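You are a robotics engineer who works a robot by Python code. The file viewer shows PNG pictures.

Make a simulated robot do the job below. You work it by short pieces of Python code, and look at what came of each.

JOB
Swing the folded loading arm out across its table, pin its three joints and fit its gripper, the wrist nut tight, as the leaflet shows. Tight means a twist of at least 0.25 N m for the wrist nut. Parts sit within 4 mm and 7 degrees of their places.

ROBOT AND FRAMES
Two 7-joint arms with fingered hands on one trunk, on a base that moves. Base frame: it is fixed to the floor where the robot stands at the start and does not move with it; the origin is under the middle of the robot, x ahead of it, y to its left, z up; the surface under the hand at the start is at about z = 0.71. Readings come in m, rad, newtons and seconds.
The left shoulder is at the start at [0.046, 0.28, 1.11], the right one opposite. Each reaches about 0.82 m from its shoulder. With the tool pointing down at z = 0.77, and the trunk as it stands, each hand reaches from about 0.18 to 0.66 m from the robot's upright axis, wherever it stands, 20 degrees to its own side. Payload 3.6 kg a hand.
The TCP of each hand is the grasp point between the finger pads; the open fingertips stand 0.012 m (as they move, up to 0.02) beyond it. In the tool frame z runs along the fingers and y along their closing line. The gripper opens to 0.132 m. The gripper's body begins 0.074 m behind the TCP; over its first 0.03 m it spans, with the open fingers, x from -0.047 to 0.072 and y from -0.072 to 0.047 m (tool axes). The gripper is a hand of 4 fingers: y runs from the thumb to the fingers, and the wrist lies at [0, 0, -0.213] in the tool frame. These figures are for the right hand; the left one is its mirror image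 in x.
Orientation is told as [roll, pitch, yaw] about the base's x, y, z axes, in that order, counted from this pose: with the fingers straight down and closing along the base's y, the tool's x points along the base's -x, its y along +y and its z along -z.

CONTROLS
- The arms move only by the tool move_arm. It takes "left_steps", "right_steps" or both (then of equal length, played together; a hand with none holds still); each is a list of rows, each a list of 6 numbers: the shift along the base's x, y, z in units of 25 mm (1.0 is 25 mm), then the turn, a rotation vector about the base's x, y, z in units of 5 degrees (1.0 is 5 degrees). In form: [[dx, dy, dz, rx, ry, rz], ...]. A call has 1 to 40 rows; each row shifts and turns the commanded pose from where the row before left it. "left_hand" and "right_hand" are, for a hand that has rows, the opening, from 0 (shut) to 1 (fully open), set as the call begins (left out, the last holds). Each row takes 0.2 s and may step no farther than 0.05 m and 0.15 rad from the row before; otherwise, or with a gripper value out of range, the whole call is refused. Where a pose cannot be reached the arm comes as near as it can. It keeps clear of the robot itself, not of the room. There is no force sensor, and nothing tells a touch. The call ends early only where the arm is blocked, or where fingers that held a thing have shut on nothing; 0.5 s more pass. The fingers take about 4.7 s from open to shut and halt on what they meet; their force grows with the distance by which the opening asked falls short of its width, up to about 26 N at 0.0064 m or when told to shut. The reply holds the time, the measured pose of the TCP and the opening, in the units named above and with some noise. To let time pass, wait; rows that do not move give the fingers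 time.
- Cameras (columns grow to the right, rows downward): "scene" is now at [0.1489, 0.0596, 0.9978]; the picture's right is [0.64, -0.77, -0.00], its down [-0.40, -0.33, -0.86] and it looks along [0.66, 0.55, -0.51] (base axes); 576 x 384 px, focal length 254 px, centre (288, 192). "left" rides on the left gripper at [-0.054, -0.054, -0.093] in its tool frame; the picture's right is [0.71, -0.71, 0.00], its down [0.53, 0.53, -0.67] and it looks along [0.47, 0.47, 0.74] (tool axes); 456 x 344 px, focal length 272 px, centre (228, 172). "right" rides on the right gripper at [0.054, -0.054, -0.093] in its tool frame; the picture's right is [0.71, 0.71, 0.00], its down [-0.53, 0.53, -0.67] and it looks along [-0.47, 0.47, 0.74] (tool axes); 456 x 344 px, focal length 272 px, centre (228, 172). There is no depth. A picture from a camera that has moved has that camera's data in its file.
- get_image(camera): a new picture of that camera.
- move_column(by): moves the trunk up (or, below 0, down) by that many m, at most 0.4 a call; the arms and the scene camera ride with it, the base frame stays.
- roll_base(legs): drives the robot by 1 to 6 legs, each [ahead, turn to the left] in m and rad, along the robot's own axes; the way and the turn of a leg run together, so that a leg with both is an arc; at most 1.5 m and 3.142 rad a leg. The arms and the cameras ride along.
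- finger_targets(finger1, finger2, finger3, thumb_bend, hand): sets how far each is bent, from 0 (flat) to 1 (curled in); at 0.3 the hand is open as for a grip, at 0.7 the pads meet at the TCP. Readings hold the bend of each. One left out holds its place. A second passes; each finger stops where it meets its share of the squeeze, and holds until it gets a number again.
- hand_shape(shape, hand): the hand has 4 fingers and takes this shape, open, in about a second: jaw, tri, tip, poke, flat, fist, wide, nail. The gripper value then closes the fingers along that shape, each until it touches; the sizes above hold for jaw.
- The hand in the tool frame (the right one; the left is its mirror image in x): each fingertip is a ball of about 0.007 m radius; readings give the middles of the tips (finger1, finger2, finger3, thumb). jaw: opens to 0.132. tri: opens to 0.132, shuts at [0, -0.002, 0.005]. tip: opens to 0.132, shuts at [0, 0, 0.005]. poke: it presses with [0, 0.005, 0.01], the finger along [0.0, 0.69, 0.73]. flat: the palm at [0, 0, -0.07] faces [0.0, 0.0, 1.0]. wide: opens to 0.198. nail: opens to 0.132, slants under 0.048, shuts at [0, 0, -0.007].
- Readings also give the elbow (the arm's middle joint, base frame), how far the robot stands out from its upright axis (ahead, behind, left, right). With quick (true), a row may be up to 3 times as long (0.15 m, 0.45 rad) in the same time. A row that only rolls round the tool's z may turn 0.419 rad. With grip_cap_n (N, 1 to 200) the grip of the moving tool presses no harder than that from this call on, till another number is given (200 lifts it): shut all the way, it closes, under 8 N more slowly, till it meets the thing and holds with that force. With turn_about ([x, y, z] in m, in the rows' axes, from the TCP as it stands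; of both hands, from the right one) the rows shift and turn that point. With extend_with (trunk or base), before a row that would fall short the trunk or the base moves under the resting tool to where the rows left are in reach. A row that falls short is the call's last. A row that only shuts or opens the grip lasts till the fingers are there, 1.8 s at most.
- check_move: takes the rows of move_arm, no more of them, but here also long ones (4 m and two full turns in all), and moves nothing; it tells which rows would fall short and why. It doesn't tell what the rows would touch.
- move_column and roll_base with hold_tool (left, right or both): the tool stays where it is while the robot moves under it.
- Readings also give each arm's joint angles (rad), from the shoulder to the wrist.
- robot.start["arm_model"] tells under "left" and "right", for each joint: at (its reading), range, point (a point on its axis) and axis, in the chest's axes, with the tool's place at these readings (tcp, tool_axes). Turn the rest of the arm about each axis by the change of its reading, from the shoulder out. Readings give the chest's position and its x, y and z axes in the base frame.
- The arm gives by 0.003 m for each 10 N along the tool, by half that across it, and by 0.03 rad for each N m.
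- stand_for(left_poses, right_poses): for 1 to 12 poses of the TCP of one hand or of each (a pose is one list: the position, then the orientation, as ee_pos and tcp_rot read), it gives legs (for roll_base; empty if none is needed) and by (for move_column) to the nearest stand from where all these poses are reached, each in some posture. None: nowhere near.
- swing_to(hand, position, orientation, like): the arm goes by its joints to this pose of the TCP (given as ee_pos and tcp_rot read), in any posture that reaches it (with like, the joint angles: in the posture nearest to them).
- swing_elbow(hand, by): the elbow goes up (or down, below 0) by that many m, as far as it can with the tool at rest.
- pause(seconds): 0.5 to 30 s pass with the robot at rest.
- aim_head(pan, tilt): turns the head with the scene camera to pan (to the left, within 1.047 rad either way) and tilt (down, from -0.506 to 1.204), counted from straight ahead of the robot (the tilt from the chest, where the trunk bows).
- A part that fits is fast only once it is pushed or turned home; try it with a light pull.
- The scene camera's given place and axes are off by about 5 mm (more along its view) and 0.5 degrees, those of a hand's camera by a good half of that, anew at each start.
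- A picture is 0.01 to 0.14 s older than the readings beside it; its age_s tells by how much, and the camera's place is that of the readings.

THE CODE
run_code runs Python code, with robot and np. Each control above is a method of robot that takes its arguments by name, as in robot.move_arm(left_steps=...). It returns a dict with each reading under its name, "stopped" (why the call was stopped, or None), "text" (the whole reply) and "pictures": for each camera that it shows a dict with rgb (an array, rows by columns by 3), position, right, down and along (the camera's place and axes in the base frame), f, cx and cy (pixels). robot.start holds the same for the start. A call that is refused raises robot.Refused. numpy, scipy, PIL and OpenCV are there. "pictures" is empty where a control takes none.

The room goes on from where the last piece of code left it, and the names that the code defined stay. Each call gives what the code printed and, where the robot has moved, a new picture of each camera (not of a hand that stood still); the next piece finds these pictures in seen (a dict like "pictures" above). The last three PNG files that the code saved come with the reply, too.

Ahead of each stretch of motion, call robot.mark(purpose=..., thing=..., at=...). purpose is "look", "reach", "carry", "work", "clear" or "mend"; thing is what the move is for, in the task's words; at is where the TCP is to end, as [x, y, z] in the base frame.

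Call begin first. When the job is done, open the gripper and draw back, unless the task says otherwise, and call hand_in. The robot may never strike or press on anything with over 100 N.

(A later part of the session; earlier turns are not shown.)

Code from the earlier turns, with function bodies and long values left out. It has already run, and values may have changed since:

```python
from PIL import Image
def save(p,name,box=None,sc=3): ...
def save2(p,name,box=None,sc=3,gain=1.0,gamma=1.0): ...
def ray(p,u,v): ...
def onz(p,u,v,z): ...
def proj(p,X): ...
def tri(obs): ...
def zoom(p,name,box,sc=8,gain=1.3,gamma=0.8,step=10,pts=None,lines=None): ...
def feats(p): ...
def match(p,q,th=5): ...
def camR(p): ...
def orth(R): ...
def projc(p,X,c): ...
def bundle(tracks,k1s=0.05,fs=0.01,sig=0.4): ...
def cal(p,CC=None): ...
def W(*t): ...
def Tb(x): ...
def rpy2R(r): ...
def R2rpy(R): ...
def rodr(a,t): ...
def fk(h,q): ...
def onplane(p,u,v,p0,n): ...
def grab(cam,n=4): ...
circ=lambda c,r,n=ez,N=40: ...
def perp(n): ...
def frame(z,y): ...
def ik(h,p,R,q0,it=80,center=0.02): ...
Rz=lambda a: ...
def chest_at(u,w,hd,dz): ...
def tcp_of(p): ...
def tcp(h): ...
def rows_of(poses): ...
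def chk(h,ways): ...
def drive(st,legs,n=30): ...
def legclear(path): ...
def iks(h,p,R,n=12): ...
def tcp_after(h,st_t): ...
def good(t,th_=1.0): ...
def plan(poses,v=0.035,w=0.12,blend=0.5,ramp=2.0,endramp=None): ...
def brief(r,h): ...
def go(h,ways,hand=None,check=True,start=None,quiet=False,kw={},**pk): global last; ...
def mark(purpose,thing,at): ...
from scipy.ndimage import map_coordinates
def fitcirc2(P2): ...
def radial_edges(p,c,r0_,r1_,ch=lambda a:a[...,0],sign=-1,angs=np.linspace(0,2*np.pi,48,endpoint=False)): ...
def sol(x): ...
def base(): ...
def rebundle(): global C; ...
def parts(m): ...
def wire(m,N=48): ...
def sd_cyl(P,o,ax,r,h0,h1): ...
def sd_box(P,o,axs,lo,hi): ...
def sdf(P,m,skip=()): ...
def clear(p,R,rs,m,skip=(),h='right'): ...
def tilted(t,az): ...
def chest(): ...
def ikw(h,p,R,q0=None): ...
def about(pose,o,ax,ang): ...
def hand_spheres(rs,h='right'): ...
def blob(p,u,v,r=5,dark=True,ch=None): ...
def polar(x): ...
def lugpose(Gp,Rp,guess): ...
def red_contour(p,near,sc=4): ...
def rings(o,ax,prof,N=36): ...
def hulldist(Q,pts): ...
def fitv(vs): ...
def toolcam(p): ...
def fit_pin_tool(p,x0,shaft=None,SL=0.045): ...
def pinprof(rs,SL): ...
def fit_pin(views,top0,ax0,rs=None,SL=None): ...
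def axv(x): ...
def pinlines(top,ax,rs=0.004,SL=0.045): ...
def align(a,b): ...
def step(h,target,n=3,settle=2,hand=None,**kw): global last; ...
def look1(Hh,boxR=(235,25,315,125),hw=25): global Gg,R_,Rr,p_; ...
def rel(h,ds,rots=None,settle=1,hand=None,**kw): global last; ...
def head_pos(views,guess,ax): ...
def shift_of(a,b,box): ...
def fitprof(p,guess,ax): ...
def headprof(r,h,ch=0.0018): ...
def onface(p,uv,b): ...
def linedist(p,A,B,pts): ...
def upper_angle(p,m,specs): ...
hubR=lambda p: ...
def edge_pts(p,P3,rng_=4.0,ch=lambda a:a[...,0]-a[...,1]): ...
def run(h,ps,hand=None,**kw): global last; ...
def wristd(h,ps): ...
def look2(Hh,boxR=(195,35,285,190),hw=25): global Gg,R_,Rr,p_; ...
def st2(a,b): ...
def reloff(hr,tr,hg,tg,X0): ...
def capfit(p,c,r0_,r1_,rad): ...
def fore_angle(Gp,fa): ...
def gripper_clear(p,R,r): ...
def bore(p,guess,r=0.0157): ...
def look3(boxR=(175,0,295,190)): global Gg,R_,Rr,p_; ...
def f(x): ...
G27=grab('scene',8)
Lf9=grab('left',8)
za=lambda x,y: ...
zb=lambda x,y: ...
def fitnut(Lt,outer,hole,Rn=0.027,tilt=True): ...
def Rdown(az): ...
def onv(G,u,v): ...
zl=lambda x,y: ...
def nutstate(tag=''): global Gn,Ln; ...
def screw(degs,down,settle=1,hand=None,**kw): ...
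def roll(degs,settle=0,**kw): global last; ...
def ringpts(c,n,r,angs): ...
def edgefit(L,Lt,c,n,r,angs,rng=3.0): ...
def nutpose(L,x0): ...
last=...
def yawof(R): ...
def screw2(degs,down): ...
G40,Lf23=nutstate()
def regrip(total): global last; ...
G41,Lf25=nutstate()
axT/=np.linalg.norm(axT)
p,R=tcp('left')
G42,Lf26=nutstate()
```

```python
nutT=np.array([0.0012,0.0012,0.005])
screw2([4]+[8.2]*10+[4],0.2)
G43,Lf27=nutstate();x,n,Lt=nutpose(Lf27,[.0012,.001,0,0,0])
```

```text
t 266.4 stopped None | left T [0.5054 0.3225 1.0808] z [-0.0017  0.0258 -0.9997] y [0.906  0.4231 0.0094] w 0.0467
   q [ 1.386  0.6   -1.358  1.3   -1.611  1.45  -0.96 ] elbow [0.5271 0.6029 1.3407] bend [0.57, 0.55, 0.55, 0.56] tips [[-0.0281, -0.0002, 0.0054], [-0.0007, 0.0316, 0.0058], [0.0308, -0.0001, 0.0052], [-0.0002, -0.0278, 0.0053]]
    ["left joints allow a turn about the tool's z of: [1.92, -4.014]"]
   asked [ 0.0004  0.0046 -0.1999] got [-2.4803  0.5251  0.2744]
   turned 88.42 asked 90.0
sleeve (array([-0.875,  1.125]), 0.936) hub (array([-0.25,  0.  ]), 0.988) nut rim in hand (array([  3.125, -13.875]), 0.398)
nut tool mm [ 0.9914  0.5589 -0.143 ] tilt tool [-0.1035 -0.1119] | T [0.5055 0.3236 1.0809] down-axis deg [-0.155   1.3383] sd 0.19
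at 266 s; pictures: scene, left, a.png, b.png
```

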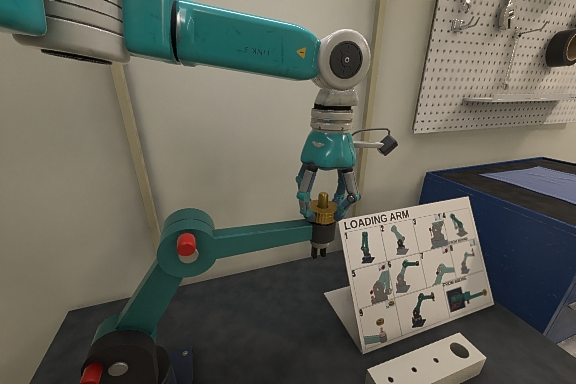

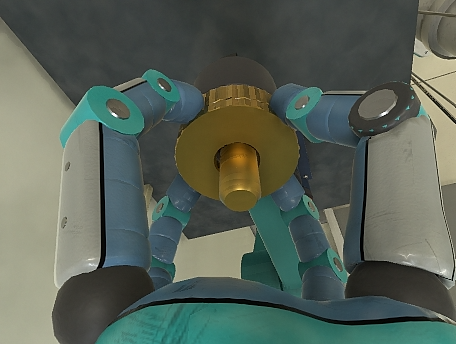

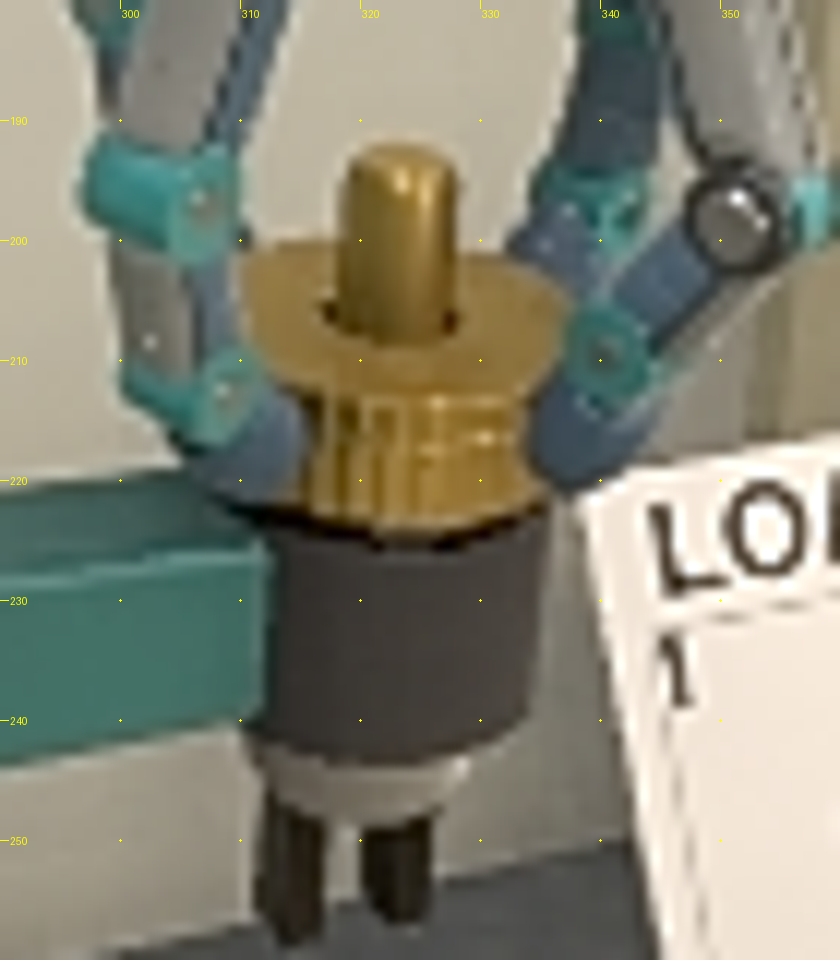

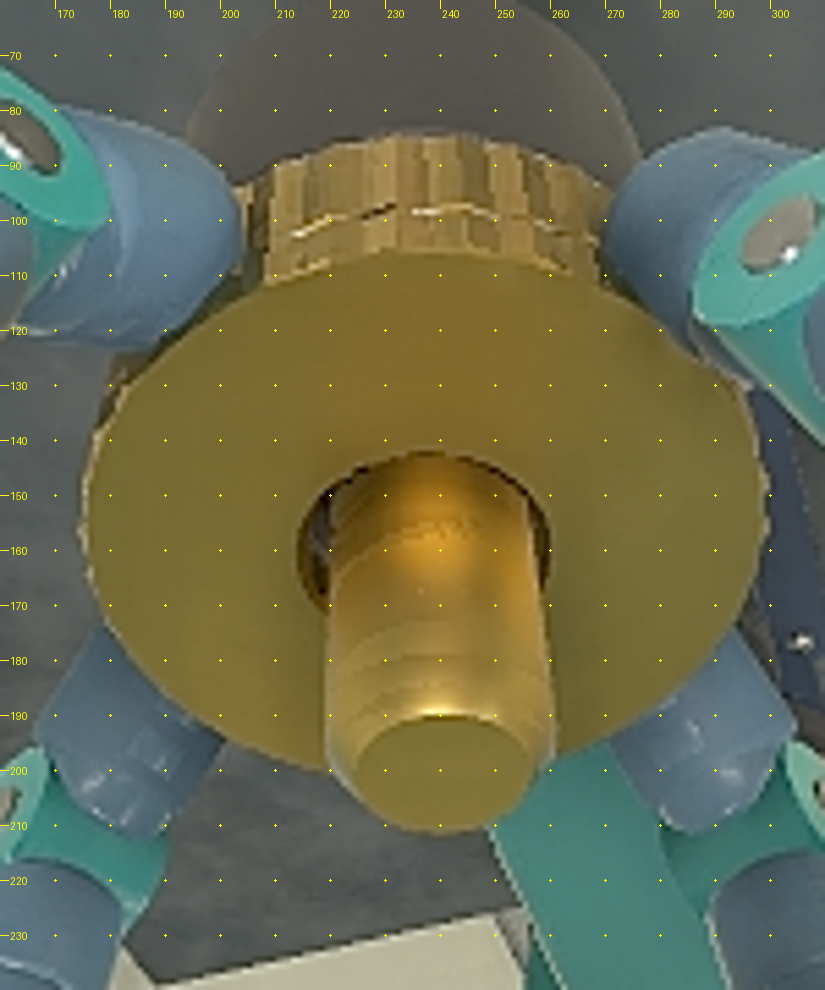

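```python
screw2([3,4,4,3],0.0)
G44,Lf28=nutstate();x,n,Lt=nutpose(Lf28,[.0012,.001,0,0,0])
def knurl(L):
    x,n,Lt=nutpose(L,[.001,.0008,0,0,0]);angs=np.arange(-28,28,0.1)
    rows=[]
    for h in np.arange(-0.002,0.019,0.0002):
        P=proj(Lt,ringpts(x[:3]+n*h,n,0.027,angs))
        rows.append(np.stack([map_coordinates(L['rgb'][...,k].astype(float),[P[:,1]-.5,P[:,0]-.5],order=3) for k in range(3)],1))
    return np.clip(np.array(rows)*1.5,0,255).astype(np.uint8)
Image.fromarray(np.concatenate([knurl(L) for L in(Lf25,Lf26,Lf27,Lf28)],0)).resize((1120,840)).save('b.png')
ims=[]
for G in(G42,G43,G44):
    zoom(G,'t.png',(304,188,340,232),14,step=10);ims.append(Image.open('t.png').copy())
o=Image.new('RGB',(ims[0].width*3,ims[0].height))
for i,m in enumerate(ims):o.paste(m,(i*m.width,0))
o.save('a.png')
```

```text
t 267.9 stopped None | left T [0.5036 0.3202 1.0816] z [-0.005   0.0204 -0.9998] y [ 0.9807  0.1955 -0.0009] w 0.0462
   q [ 1.388  0.6   -1.358  1.306 -1.607  1.443 -1.197] elbow [0.5271 0.6029 1.3407] bend [0.59, 0.54, 0.55, 0.57] tips [[-0.0262, -0.0005, 0.0036], [0.0006, 0.0321, 0.0048], [0.0315, 0.0, 0.0047], [0.0003, -0.0262, 0.0041]]
    ["left joints allow a turn about the tool's z of: [1.745, -4.189]"]
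   asked [0. 0. 0.] got [-1.8588 -2.2847  0.857 ]
   turned 13.75 asked 14
sleeve (array([-1.25,  0.75]), 0.949) hub (array([-0.625, -0.125]), 0.986) nut rim in hand (array([ -4.625, -14.   ]), 0.547)
nut tool mm [2.2943 3.0079 0.4575] tilt tool [0.4276 0.6882] | T [0.5061 0.3231 1.0812] down-axis deg [0.3053 1.7207] sd 0.17
nut tool mm [1.2163 0.9718 0.0597] tilt tool [0.2032 0.1357] | T [0.5066 0.324  1.0807] down-axis deg [0.1826 1.2929] sd 0.15
nut tool mm [1.4798 0.8724 0.253 ] tilt tool [0.4612 0.9994] | T [0.5062 0.3222 1.0802] down-axis deg [-0.7542  2.0271] sd 0.14
nut tool mm [ 0.984   0.56   -0.1453] tilt tool [-0.0942 -0.1243] | T [0.5055 0.3236 1.0809] down-axis deg [-0.1702  1.3416] sd 0.19
nut tool mm [2.3019 2.9735 0.549 ] tilt tool [0.5723 0.9917] | T [0.506  0.3231 1.0811] down-axis deg [0.5746 1.9218] sd 0.19
at 268 s; pictures: scene, left, b.png, t.png, a.png
```

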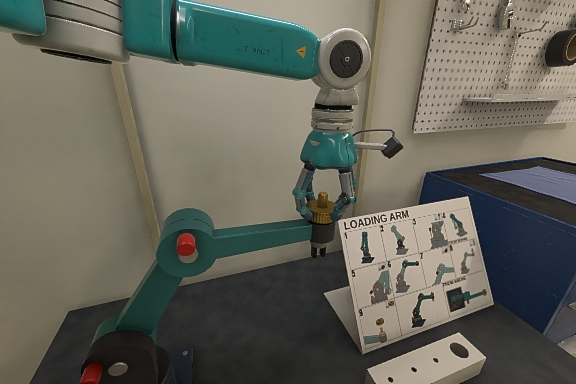

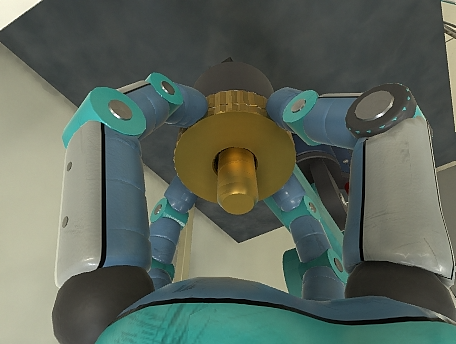

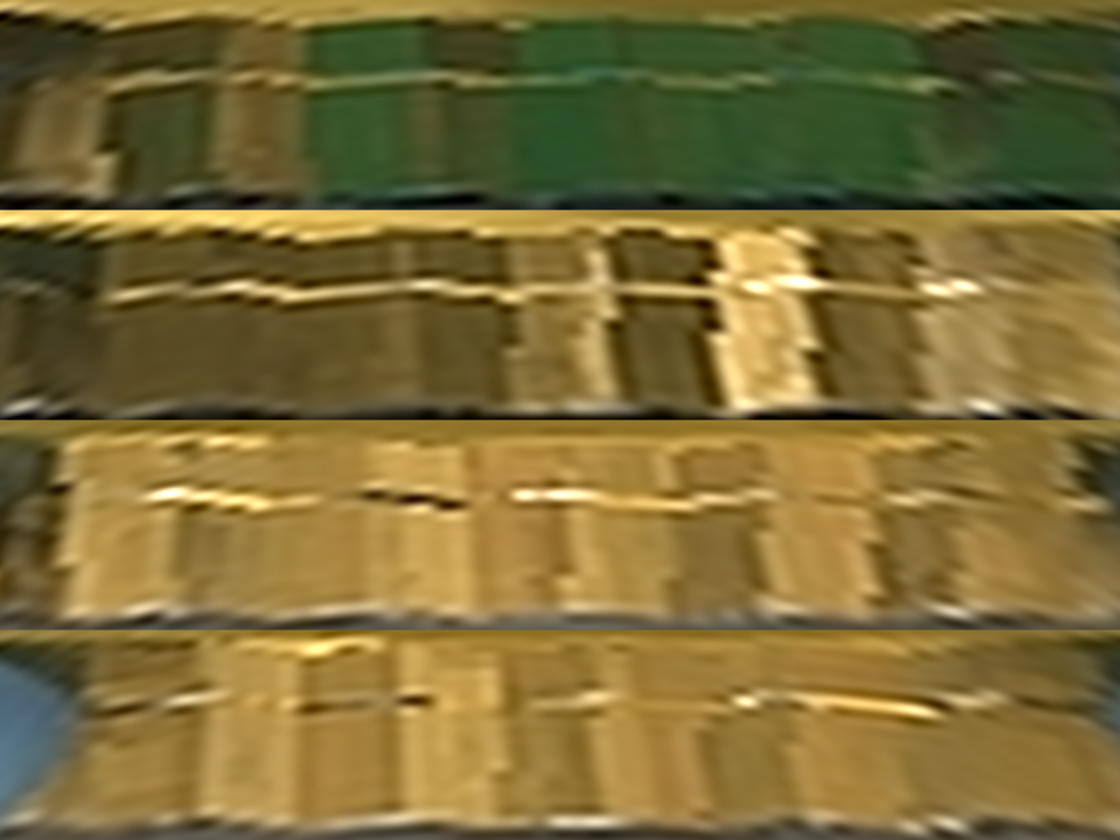

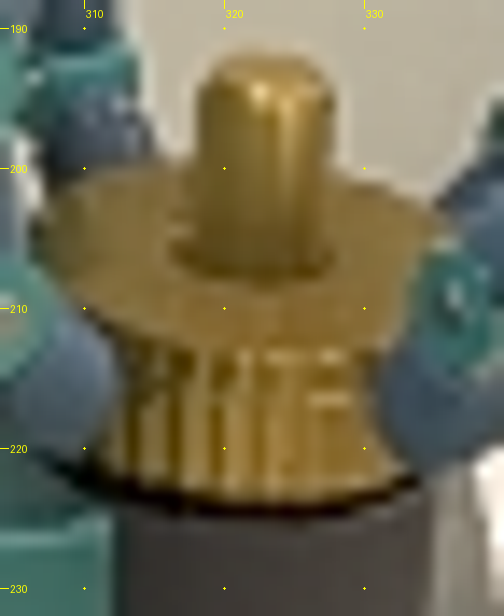

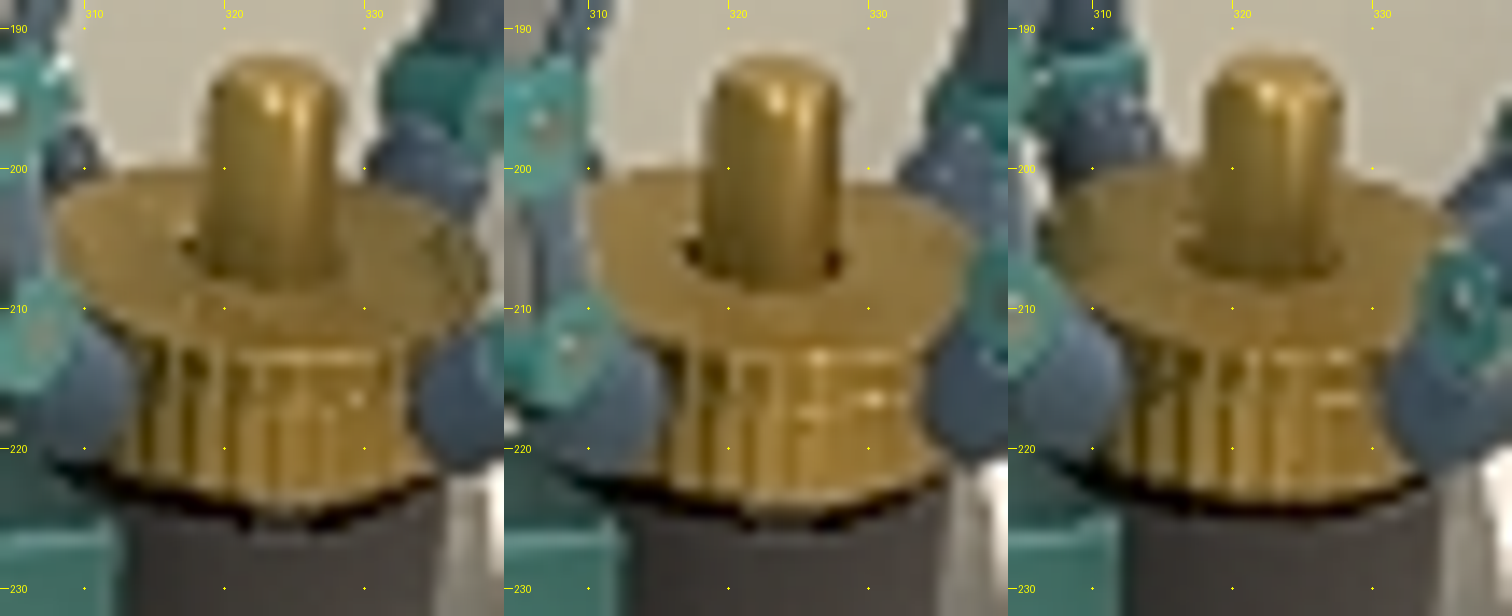

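```python
p,R=tcp('left');mark('work','wrist nut',p+[0,0,0.005])
rel('left',[[0,0,1.5],[0,0,2.2],[0,0,1.5]],rots=[[-0.25,0,0],[-0.4,0,0],[-0.25,0,0]],settle=1)
G45,Lf29=nutstate();x,n,Lt=nutpose(Lf29,[.002,.003,0.0005,0,0])
```

```text
t 269.2 stopped None | left T [0.504  0.321  1.0849] z [-0.0016  0.0138 -0.9999] y [0.9801 0.1984 0.0012] w 0.046
   q [ 1.389  0.614 -1.354  1.33  -1.609  1.442 -1.183] elbow [0.5253 0.606  1.3418] bend [0.58, 0.54, 0.55, 0.57] tips [[-0.0266, 0.0005, 0.0044], [0.0006, 0.0321, 0.0048], [0.0315, 0.0, 0.0047], [0.0003, -0.0262, 0.0041]]
    ["left joints allow a turn about the tool's z of: [1.745, -4.189]"]
   asked [0.  0.  5.2] got [0.4143 0.7894 3.3173]
sleeve (array([-1.625, -0.375]), 0.952) hub (array([-2. , -0.5]), 0.985) nut rim in hand (array([ -7.625, -14.   ]), 0.52)
nut tool mm [2.3326 3.1567 0.7797] tilt tool [ 0.3038 -0.0072] | T [0.5066 0.3239 1.0842] down-axis deg [-0.1593  1.0892] sd 0.16
at 269 s; pictures: scene, left, a.png, b.png
```

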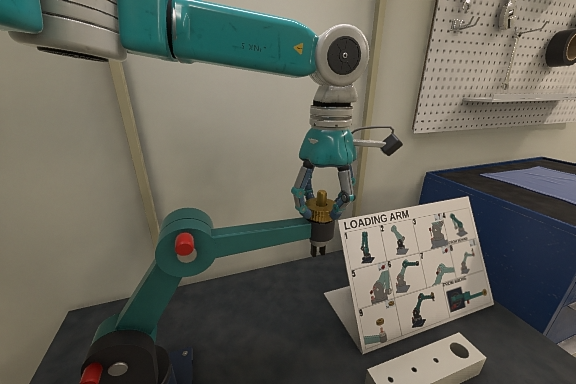

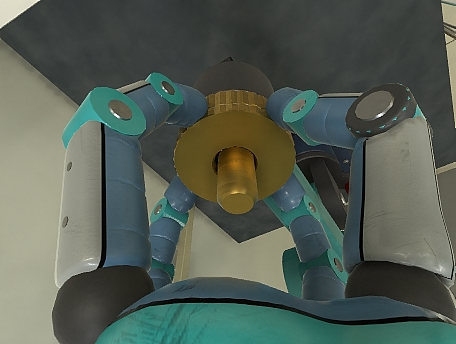

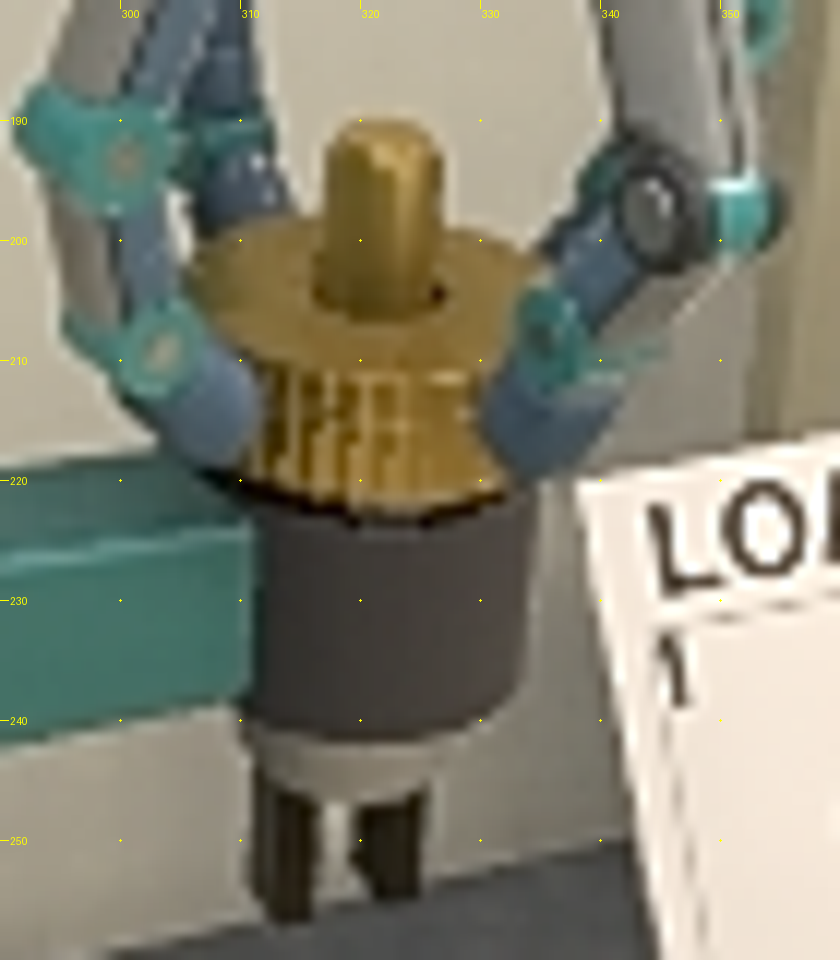

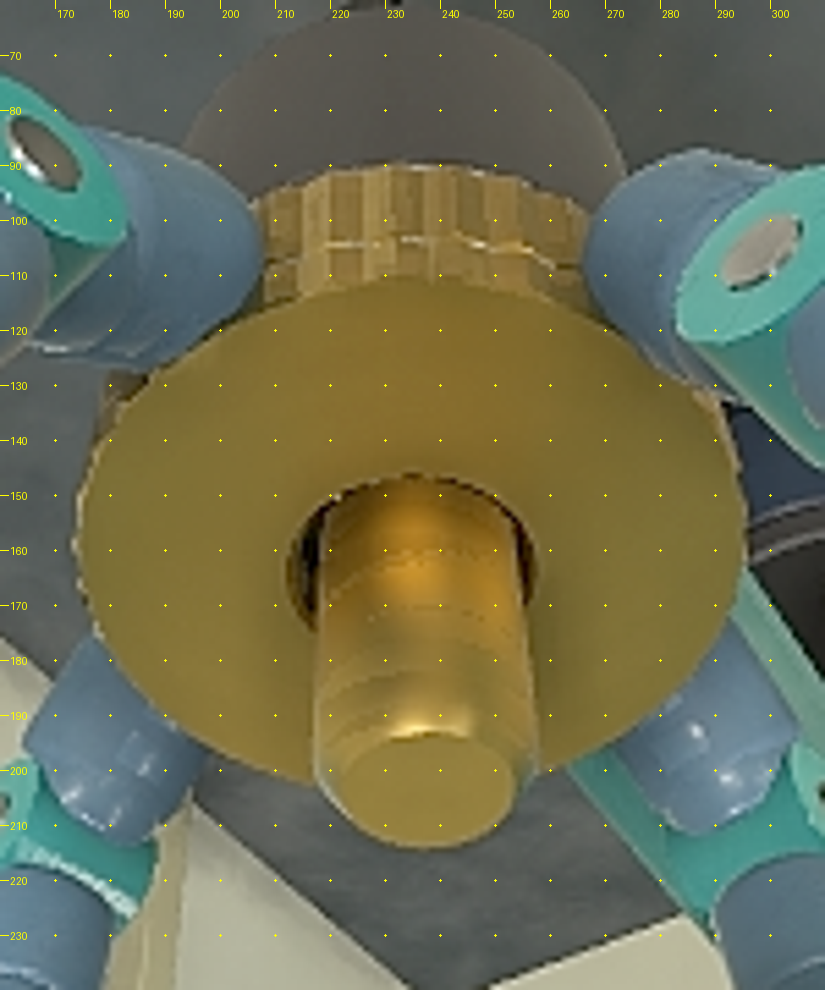

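```python
p,R=tcp('left');pEnd=W(0.47,0.40,1.27)
mark('clear','wrist nut',pEnd)
y0=yawof(R)
last=robot.move_arm(left_steps=[[0.0]*6],left_hand=0.58);brief(last,'left')
G46,Lf30=nutstate();print('spring',y0-yawof(tcp('left')[1]))
x,n,Lt=nutpose(Lf30,[.002,.003,0.002,0,0]);x,n,Lt=nutpose(Lf30,x)
for box in [(20,215,50,270),(222,225,262,250),(425,110,440,150),(16,30,40,60)]:
    try: print(box,shift_of(Lf29,Lf30,box))
    except Exception as e: print(e)
Image.fromarray(np.concatenate([knurl(L) for L in(Lf28,Lf29,Lf30)],0)).resize((1120,630)).save('c.png')
```

```text
t 271.2 stopped None | left T [0.5057 0.3237 1.0888] z [-0.0005  0.0127 -0.9999] y [0.9856 0.169  0.0017] w 0.076
   q [ 1.393  0.621 -1.353  1.333 -1.607  1.449 -1.213] elbow [0.5288 0.605  1.3448] bend [0.47, 0.47, 0.47, 0.47] tips [[-0.045, -0.0007, 0.0054], [-0.0007, 0.0454, 0.0047], [0.0448, 0.0, 0.0052], [0.0001, -0.0443, 0.0049]]
    ["left joints allow a turn about the tool's z of: [1.745, -4.189]"]
sleeve (array([-0.75 ,  0.625]), 0.954) hub (array([ 0.5 , -0.25]), 0.983) nut rim in hand (array([-1.375,  5.125]), 0.289)
spring 1.710480070257594
nut tool mm [2.3327 3.8242 2.7706] tilt tool [4.2903 2.6023] | T [0.509  0.3267 1.086 ] down-axis deg [1.8056 5.3725] sd 0.36
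nut tool mm [2.0292 3.7297 1.5313] tilt tool [8.7652 2.1952] | T [0.509  0.3263 1.0873] down-axis deg [0.6469 9.6156] sd 0.35
(20, 215, 50, 270) (array([-14.   ,   1.125]), 0.286)
(222, 225, 262, 250) (array([ 6., -2.]), 0.995)
(425, 110, 440, 150) (array([-14.   ,   0.875]), 0.284)
(16, 30, 40, 60) (array([4.5, 2. ]), 0.984)
nut tool mm [2.3019 2.9735 0.549 ] tilt tool [0.5723 0.9917] | T [0.506  0.3231 1.0811] down-axis deg [0.5746 1.9218] sd 0.19
nut tool mm [2.2321 3.0329 0.8897] tilt tool [0.8448 0.5994] | T [0.5065 0.3238 1.0841] down-axis deg [0.3278 1.7395] sd 0.19
nut tool mm [1.13   1.4311 0.369 ] tilt tool [2.9761 2.7076] | T [0.5069 0.325  1.0884] down-axis deg [2.1332 4.1056] sd 0.33
at 271 s; pictures: scene, left, a.png, b.png, c.png
```

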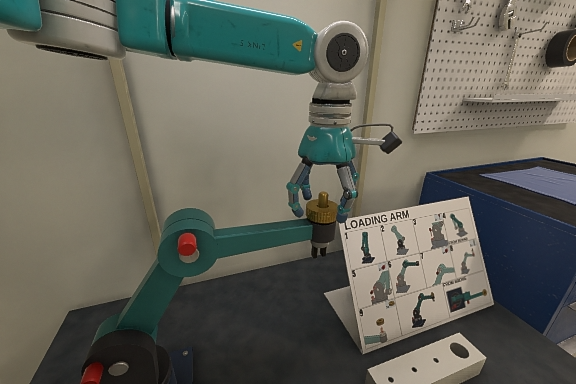

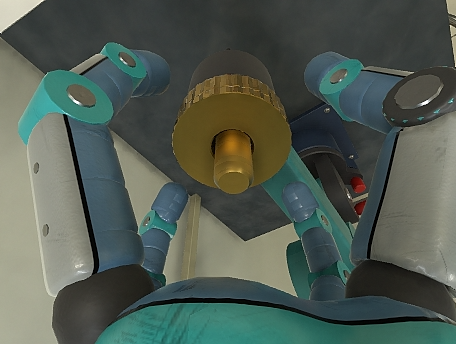

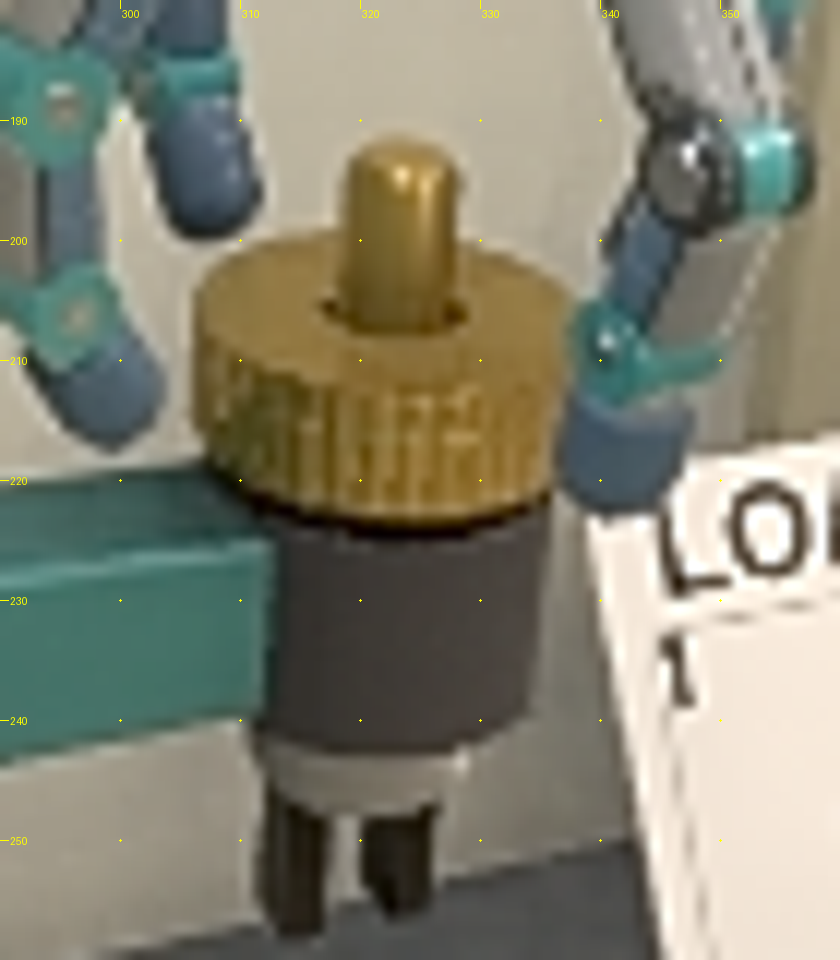

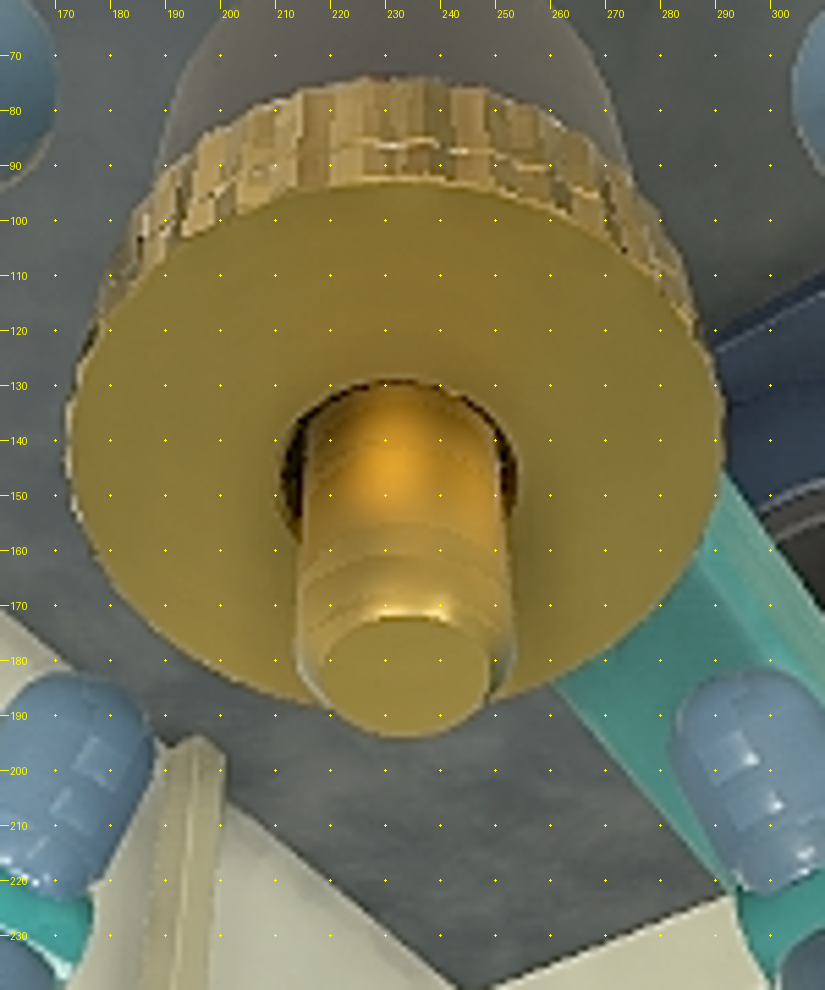

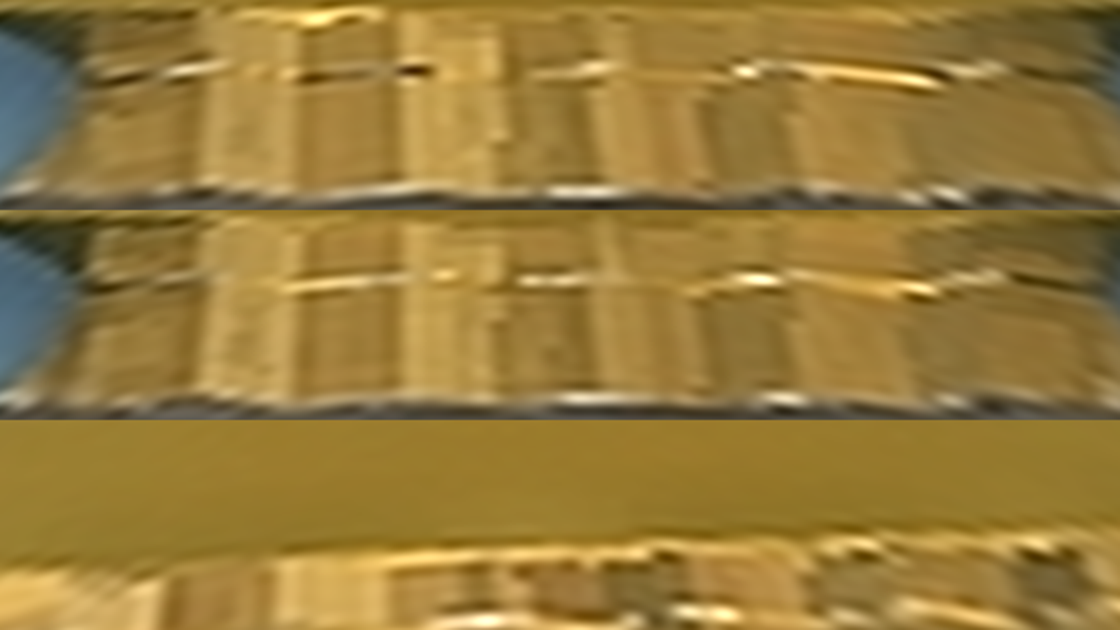

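```python
p,R=tcp('left');pEnd=W(0.545,0.675,1.30)
mark('clear','wrist nut',pEnd)
go('left',[(p+[0,0,0.085],R),(W(0.512,0.38,1.235),Rdown(-55)),(pEnd,Rdown(24))],v=0.035,w=0.135,blend=0.8)
G47=grab('scene',8);Lf31=grab('left',8)
def side(pairs,box,sc,name,**k):
    ims=[]
    for G in pairs:
        zoom(G,'/tmp/t.bmp',box,sc,**k);ims.append(Image.open('/tmp/t.bmp').copy())
    w,h=ims[0].size
    if w>1.3*h:
        o=Image.new('RGB',(w,h*len(ims)));[o.paste(m,(0,i*h)) for i,m in enumerate(ims)]
    else:
        o=Image.new('RGB',(w*len(ims),h));[o.paste(m,(i*w,0)) for i,m in enumerate(ims)]
    o.save(name)
side((Lf9,Lf31),(200,0,420,75),6.5,'a.png',gain=1.1)
side((G27,G47),(70,200,230,384),4.5,'b.png',step=20)
zoom(G47,'c.png',(290,180,360,262),11)
print('pin3',shift_of(G27,G47,(178,235,196,254)),'hub',shift_of(G27,G47,(160,208,215,232)),'pin2',shift_of(G27,G47,(86,360,106,370)))
```

```text
t 275.2 stopped None | left T [0.5443 0.6724 1.2985] z [ 0.0046 -0.0027 -1.    ] y [-0.4032  0.9151 -0.0044] w 0.076
   q [ 1.45   1.885 -1.108  2.173 -1.129  1.667  0.283] elbow [0.4792 0.9559 1.4718] bend [0.47, 0.47, 0.47, 0.47] tips [[-0.045, -0.0007, 0.0054], [-0.0007, 0.0454, 0.0047], [0.0448, 0.0, 0.0052], [0.0001, -0.0443, 0.0049]]
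    ["left joints allow a turn about the tool's z of: [3.142, -2.618]"]
   rows 18 err mm [-0.692  -2.5652 -1.5056] deg [-0.1561 -0.2647 -0.2226]
pin3 (array([ 0.375, -0.375]), 0.97) hub (array([-0.125, -0.125]), 0.974) pin2 (array([0., 0.]), 0.997)
at 275 s; pictures: scene, left, a.png, b.png, c.png
```

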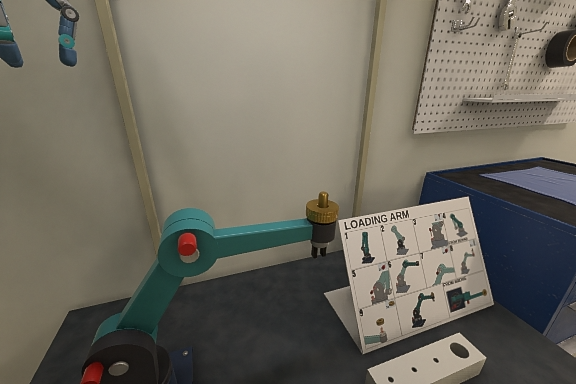

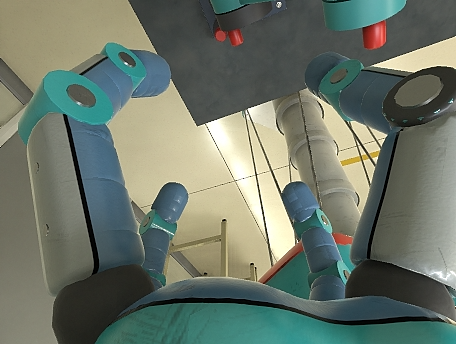

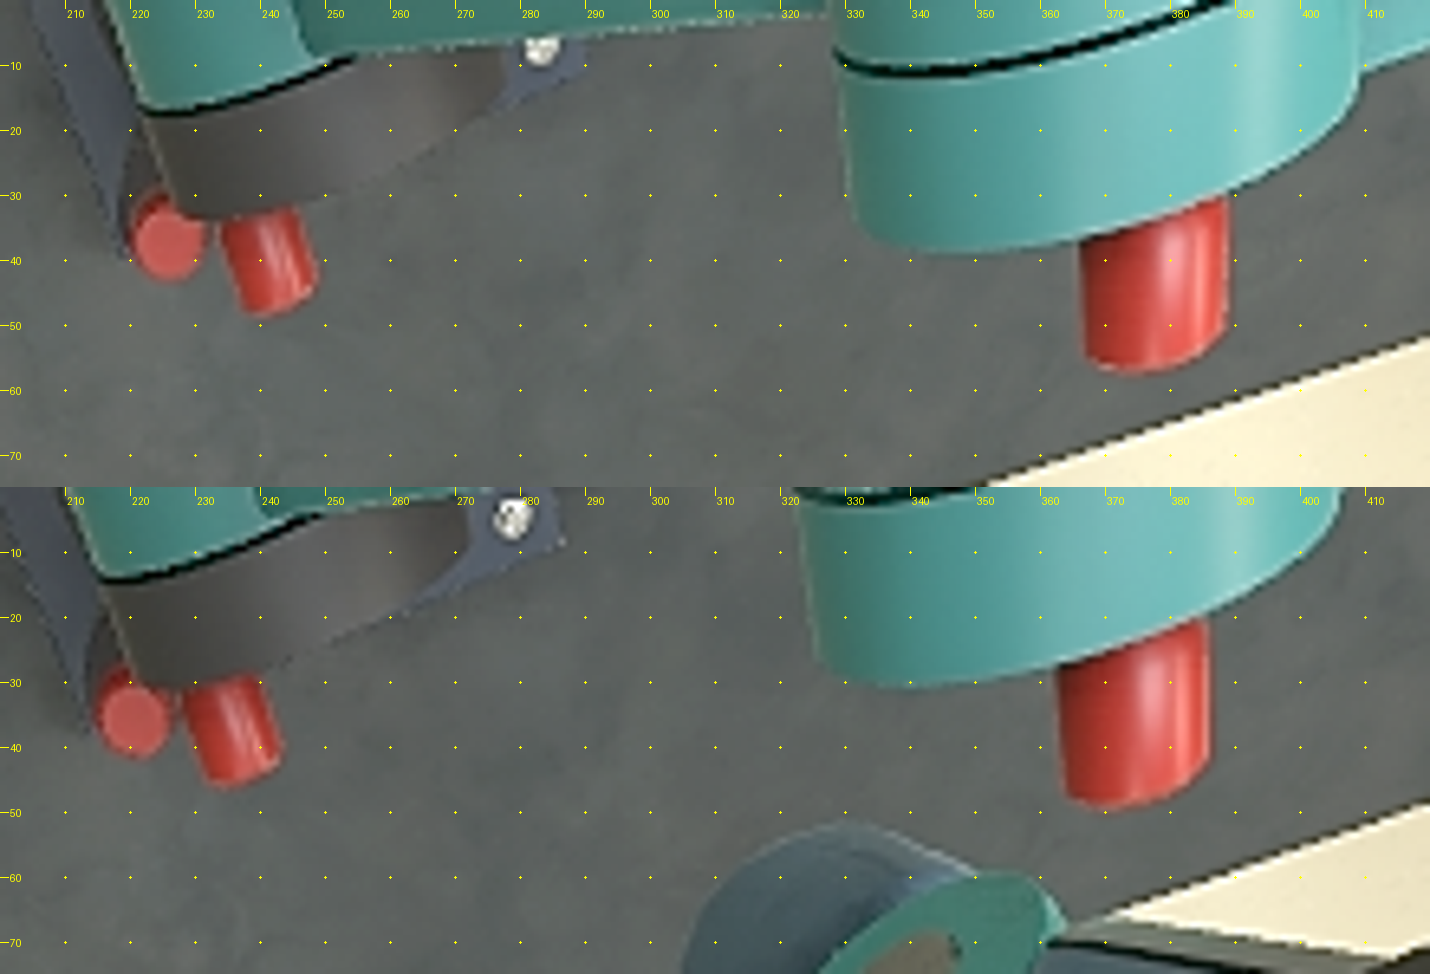

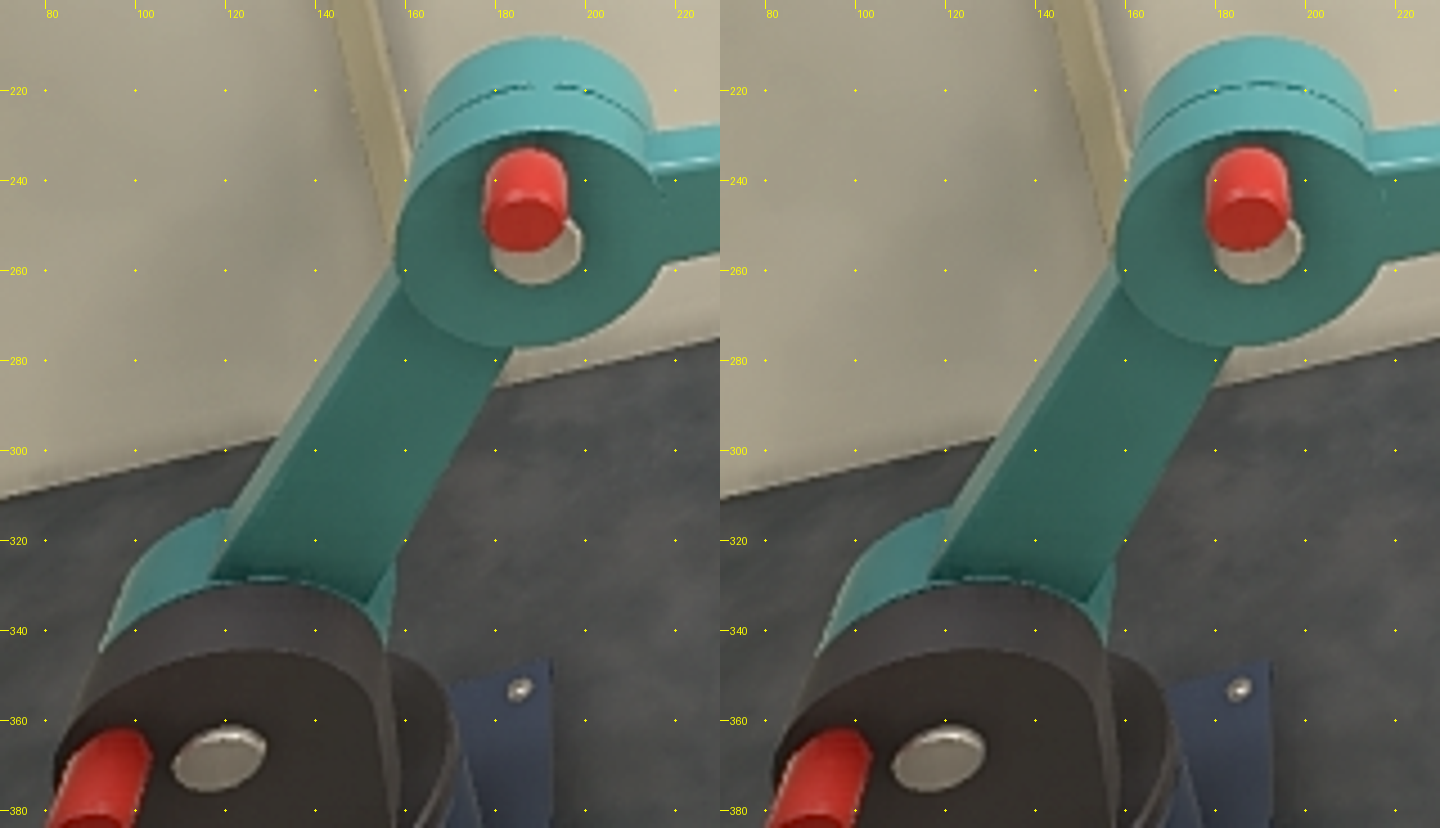

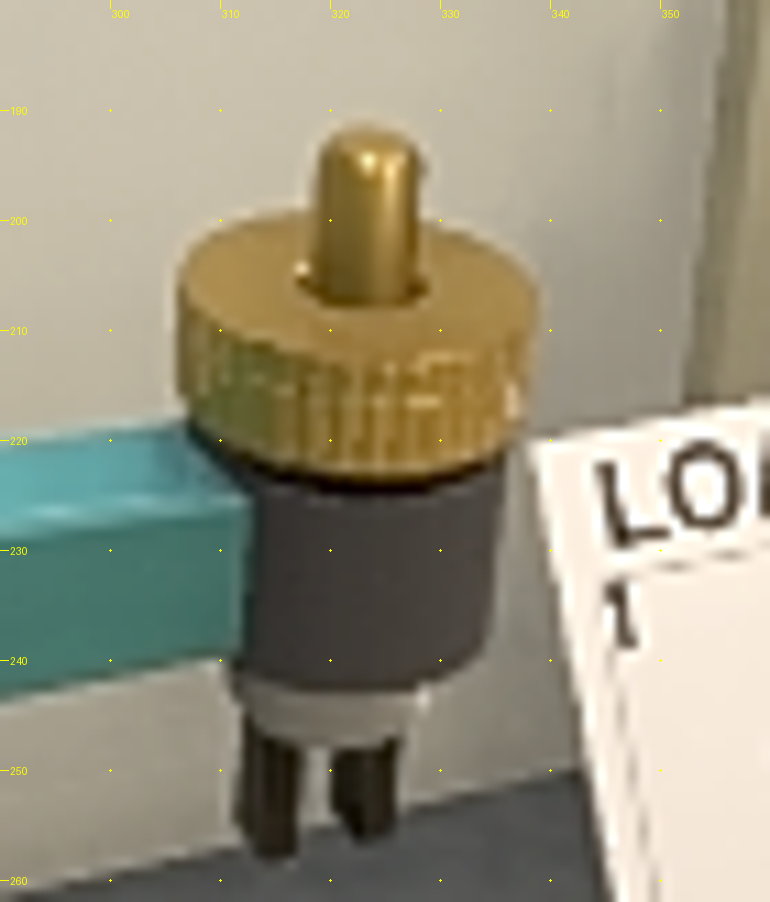

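Request:
hand_in()

```text
Handed in.
```

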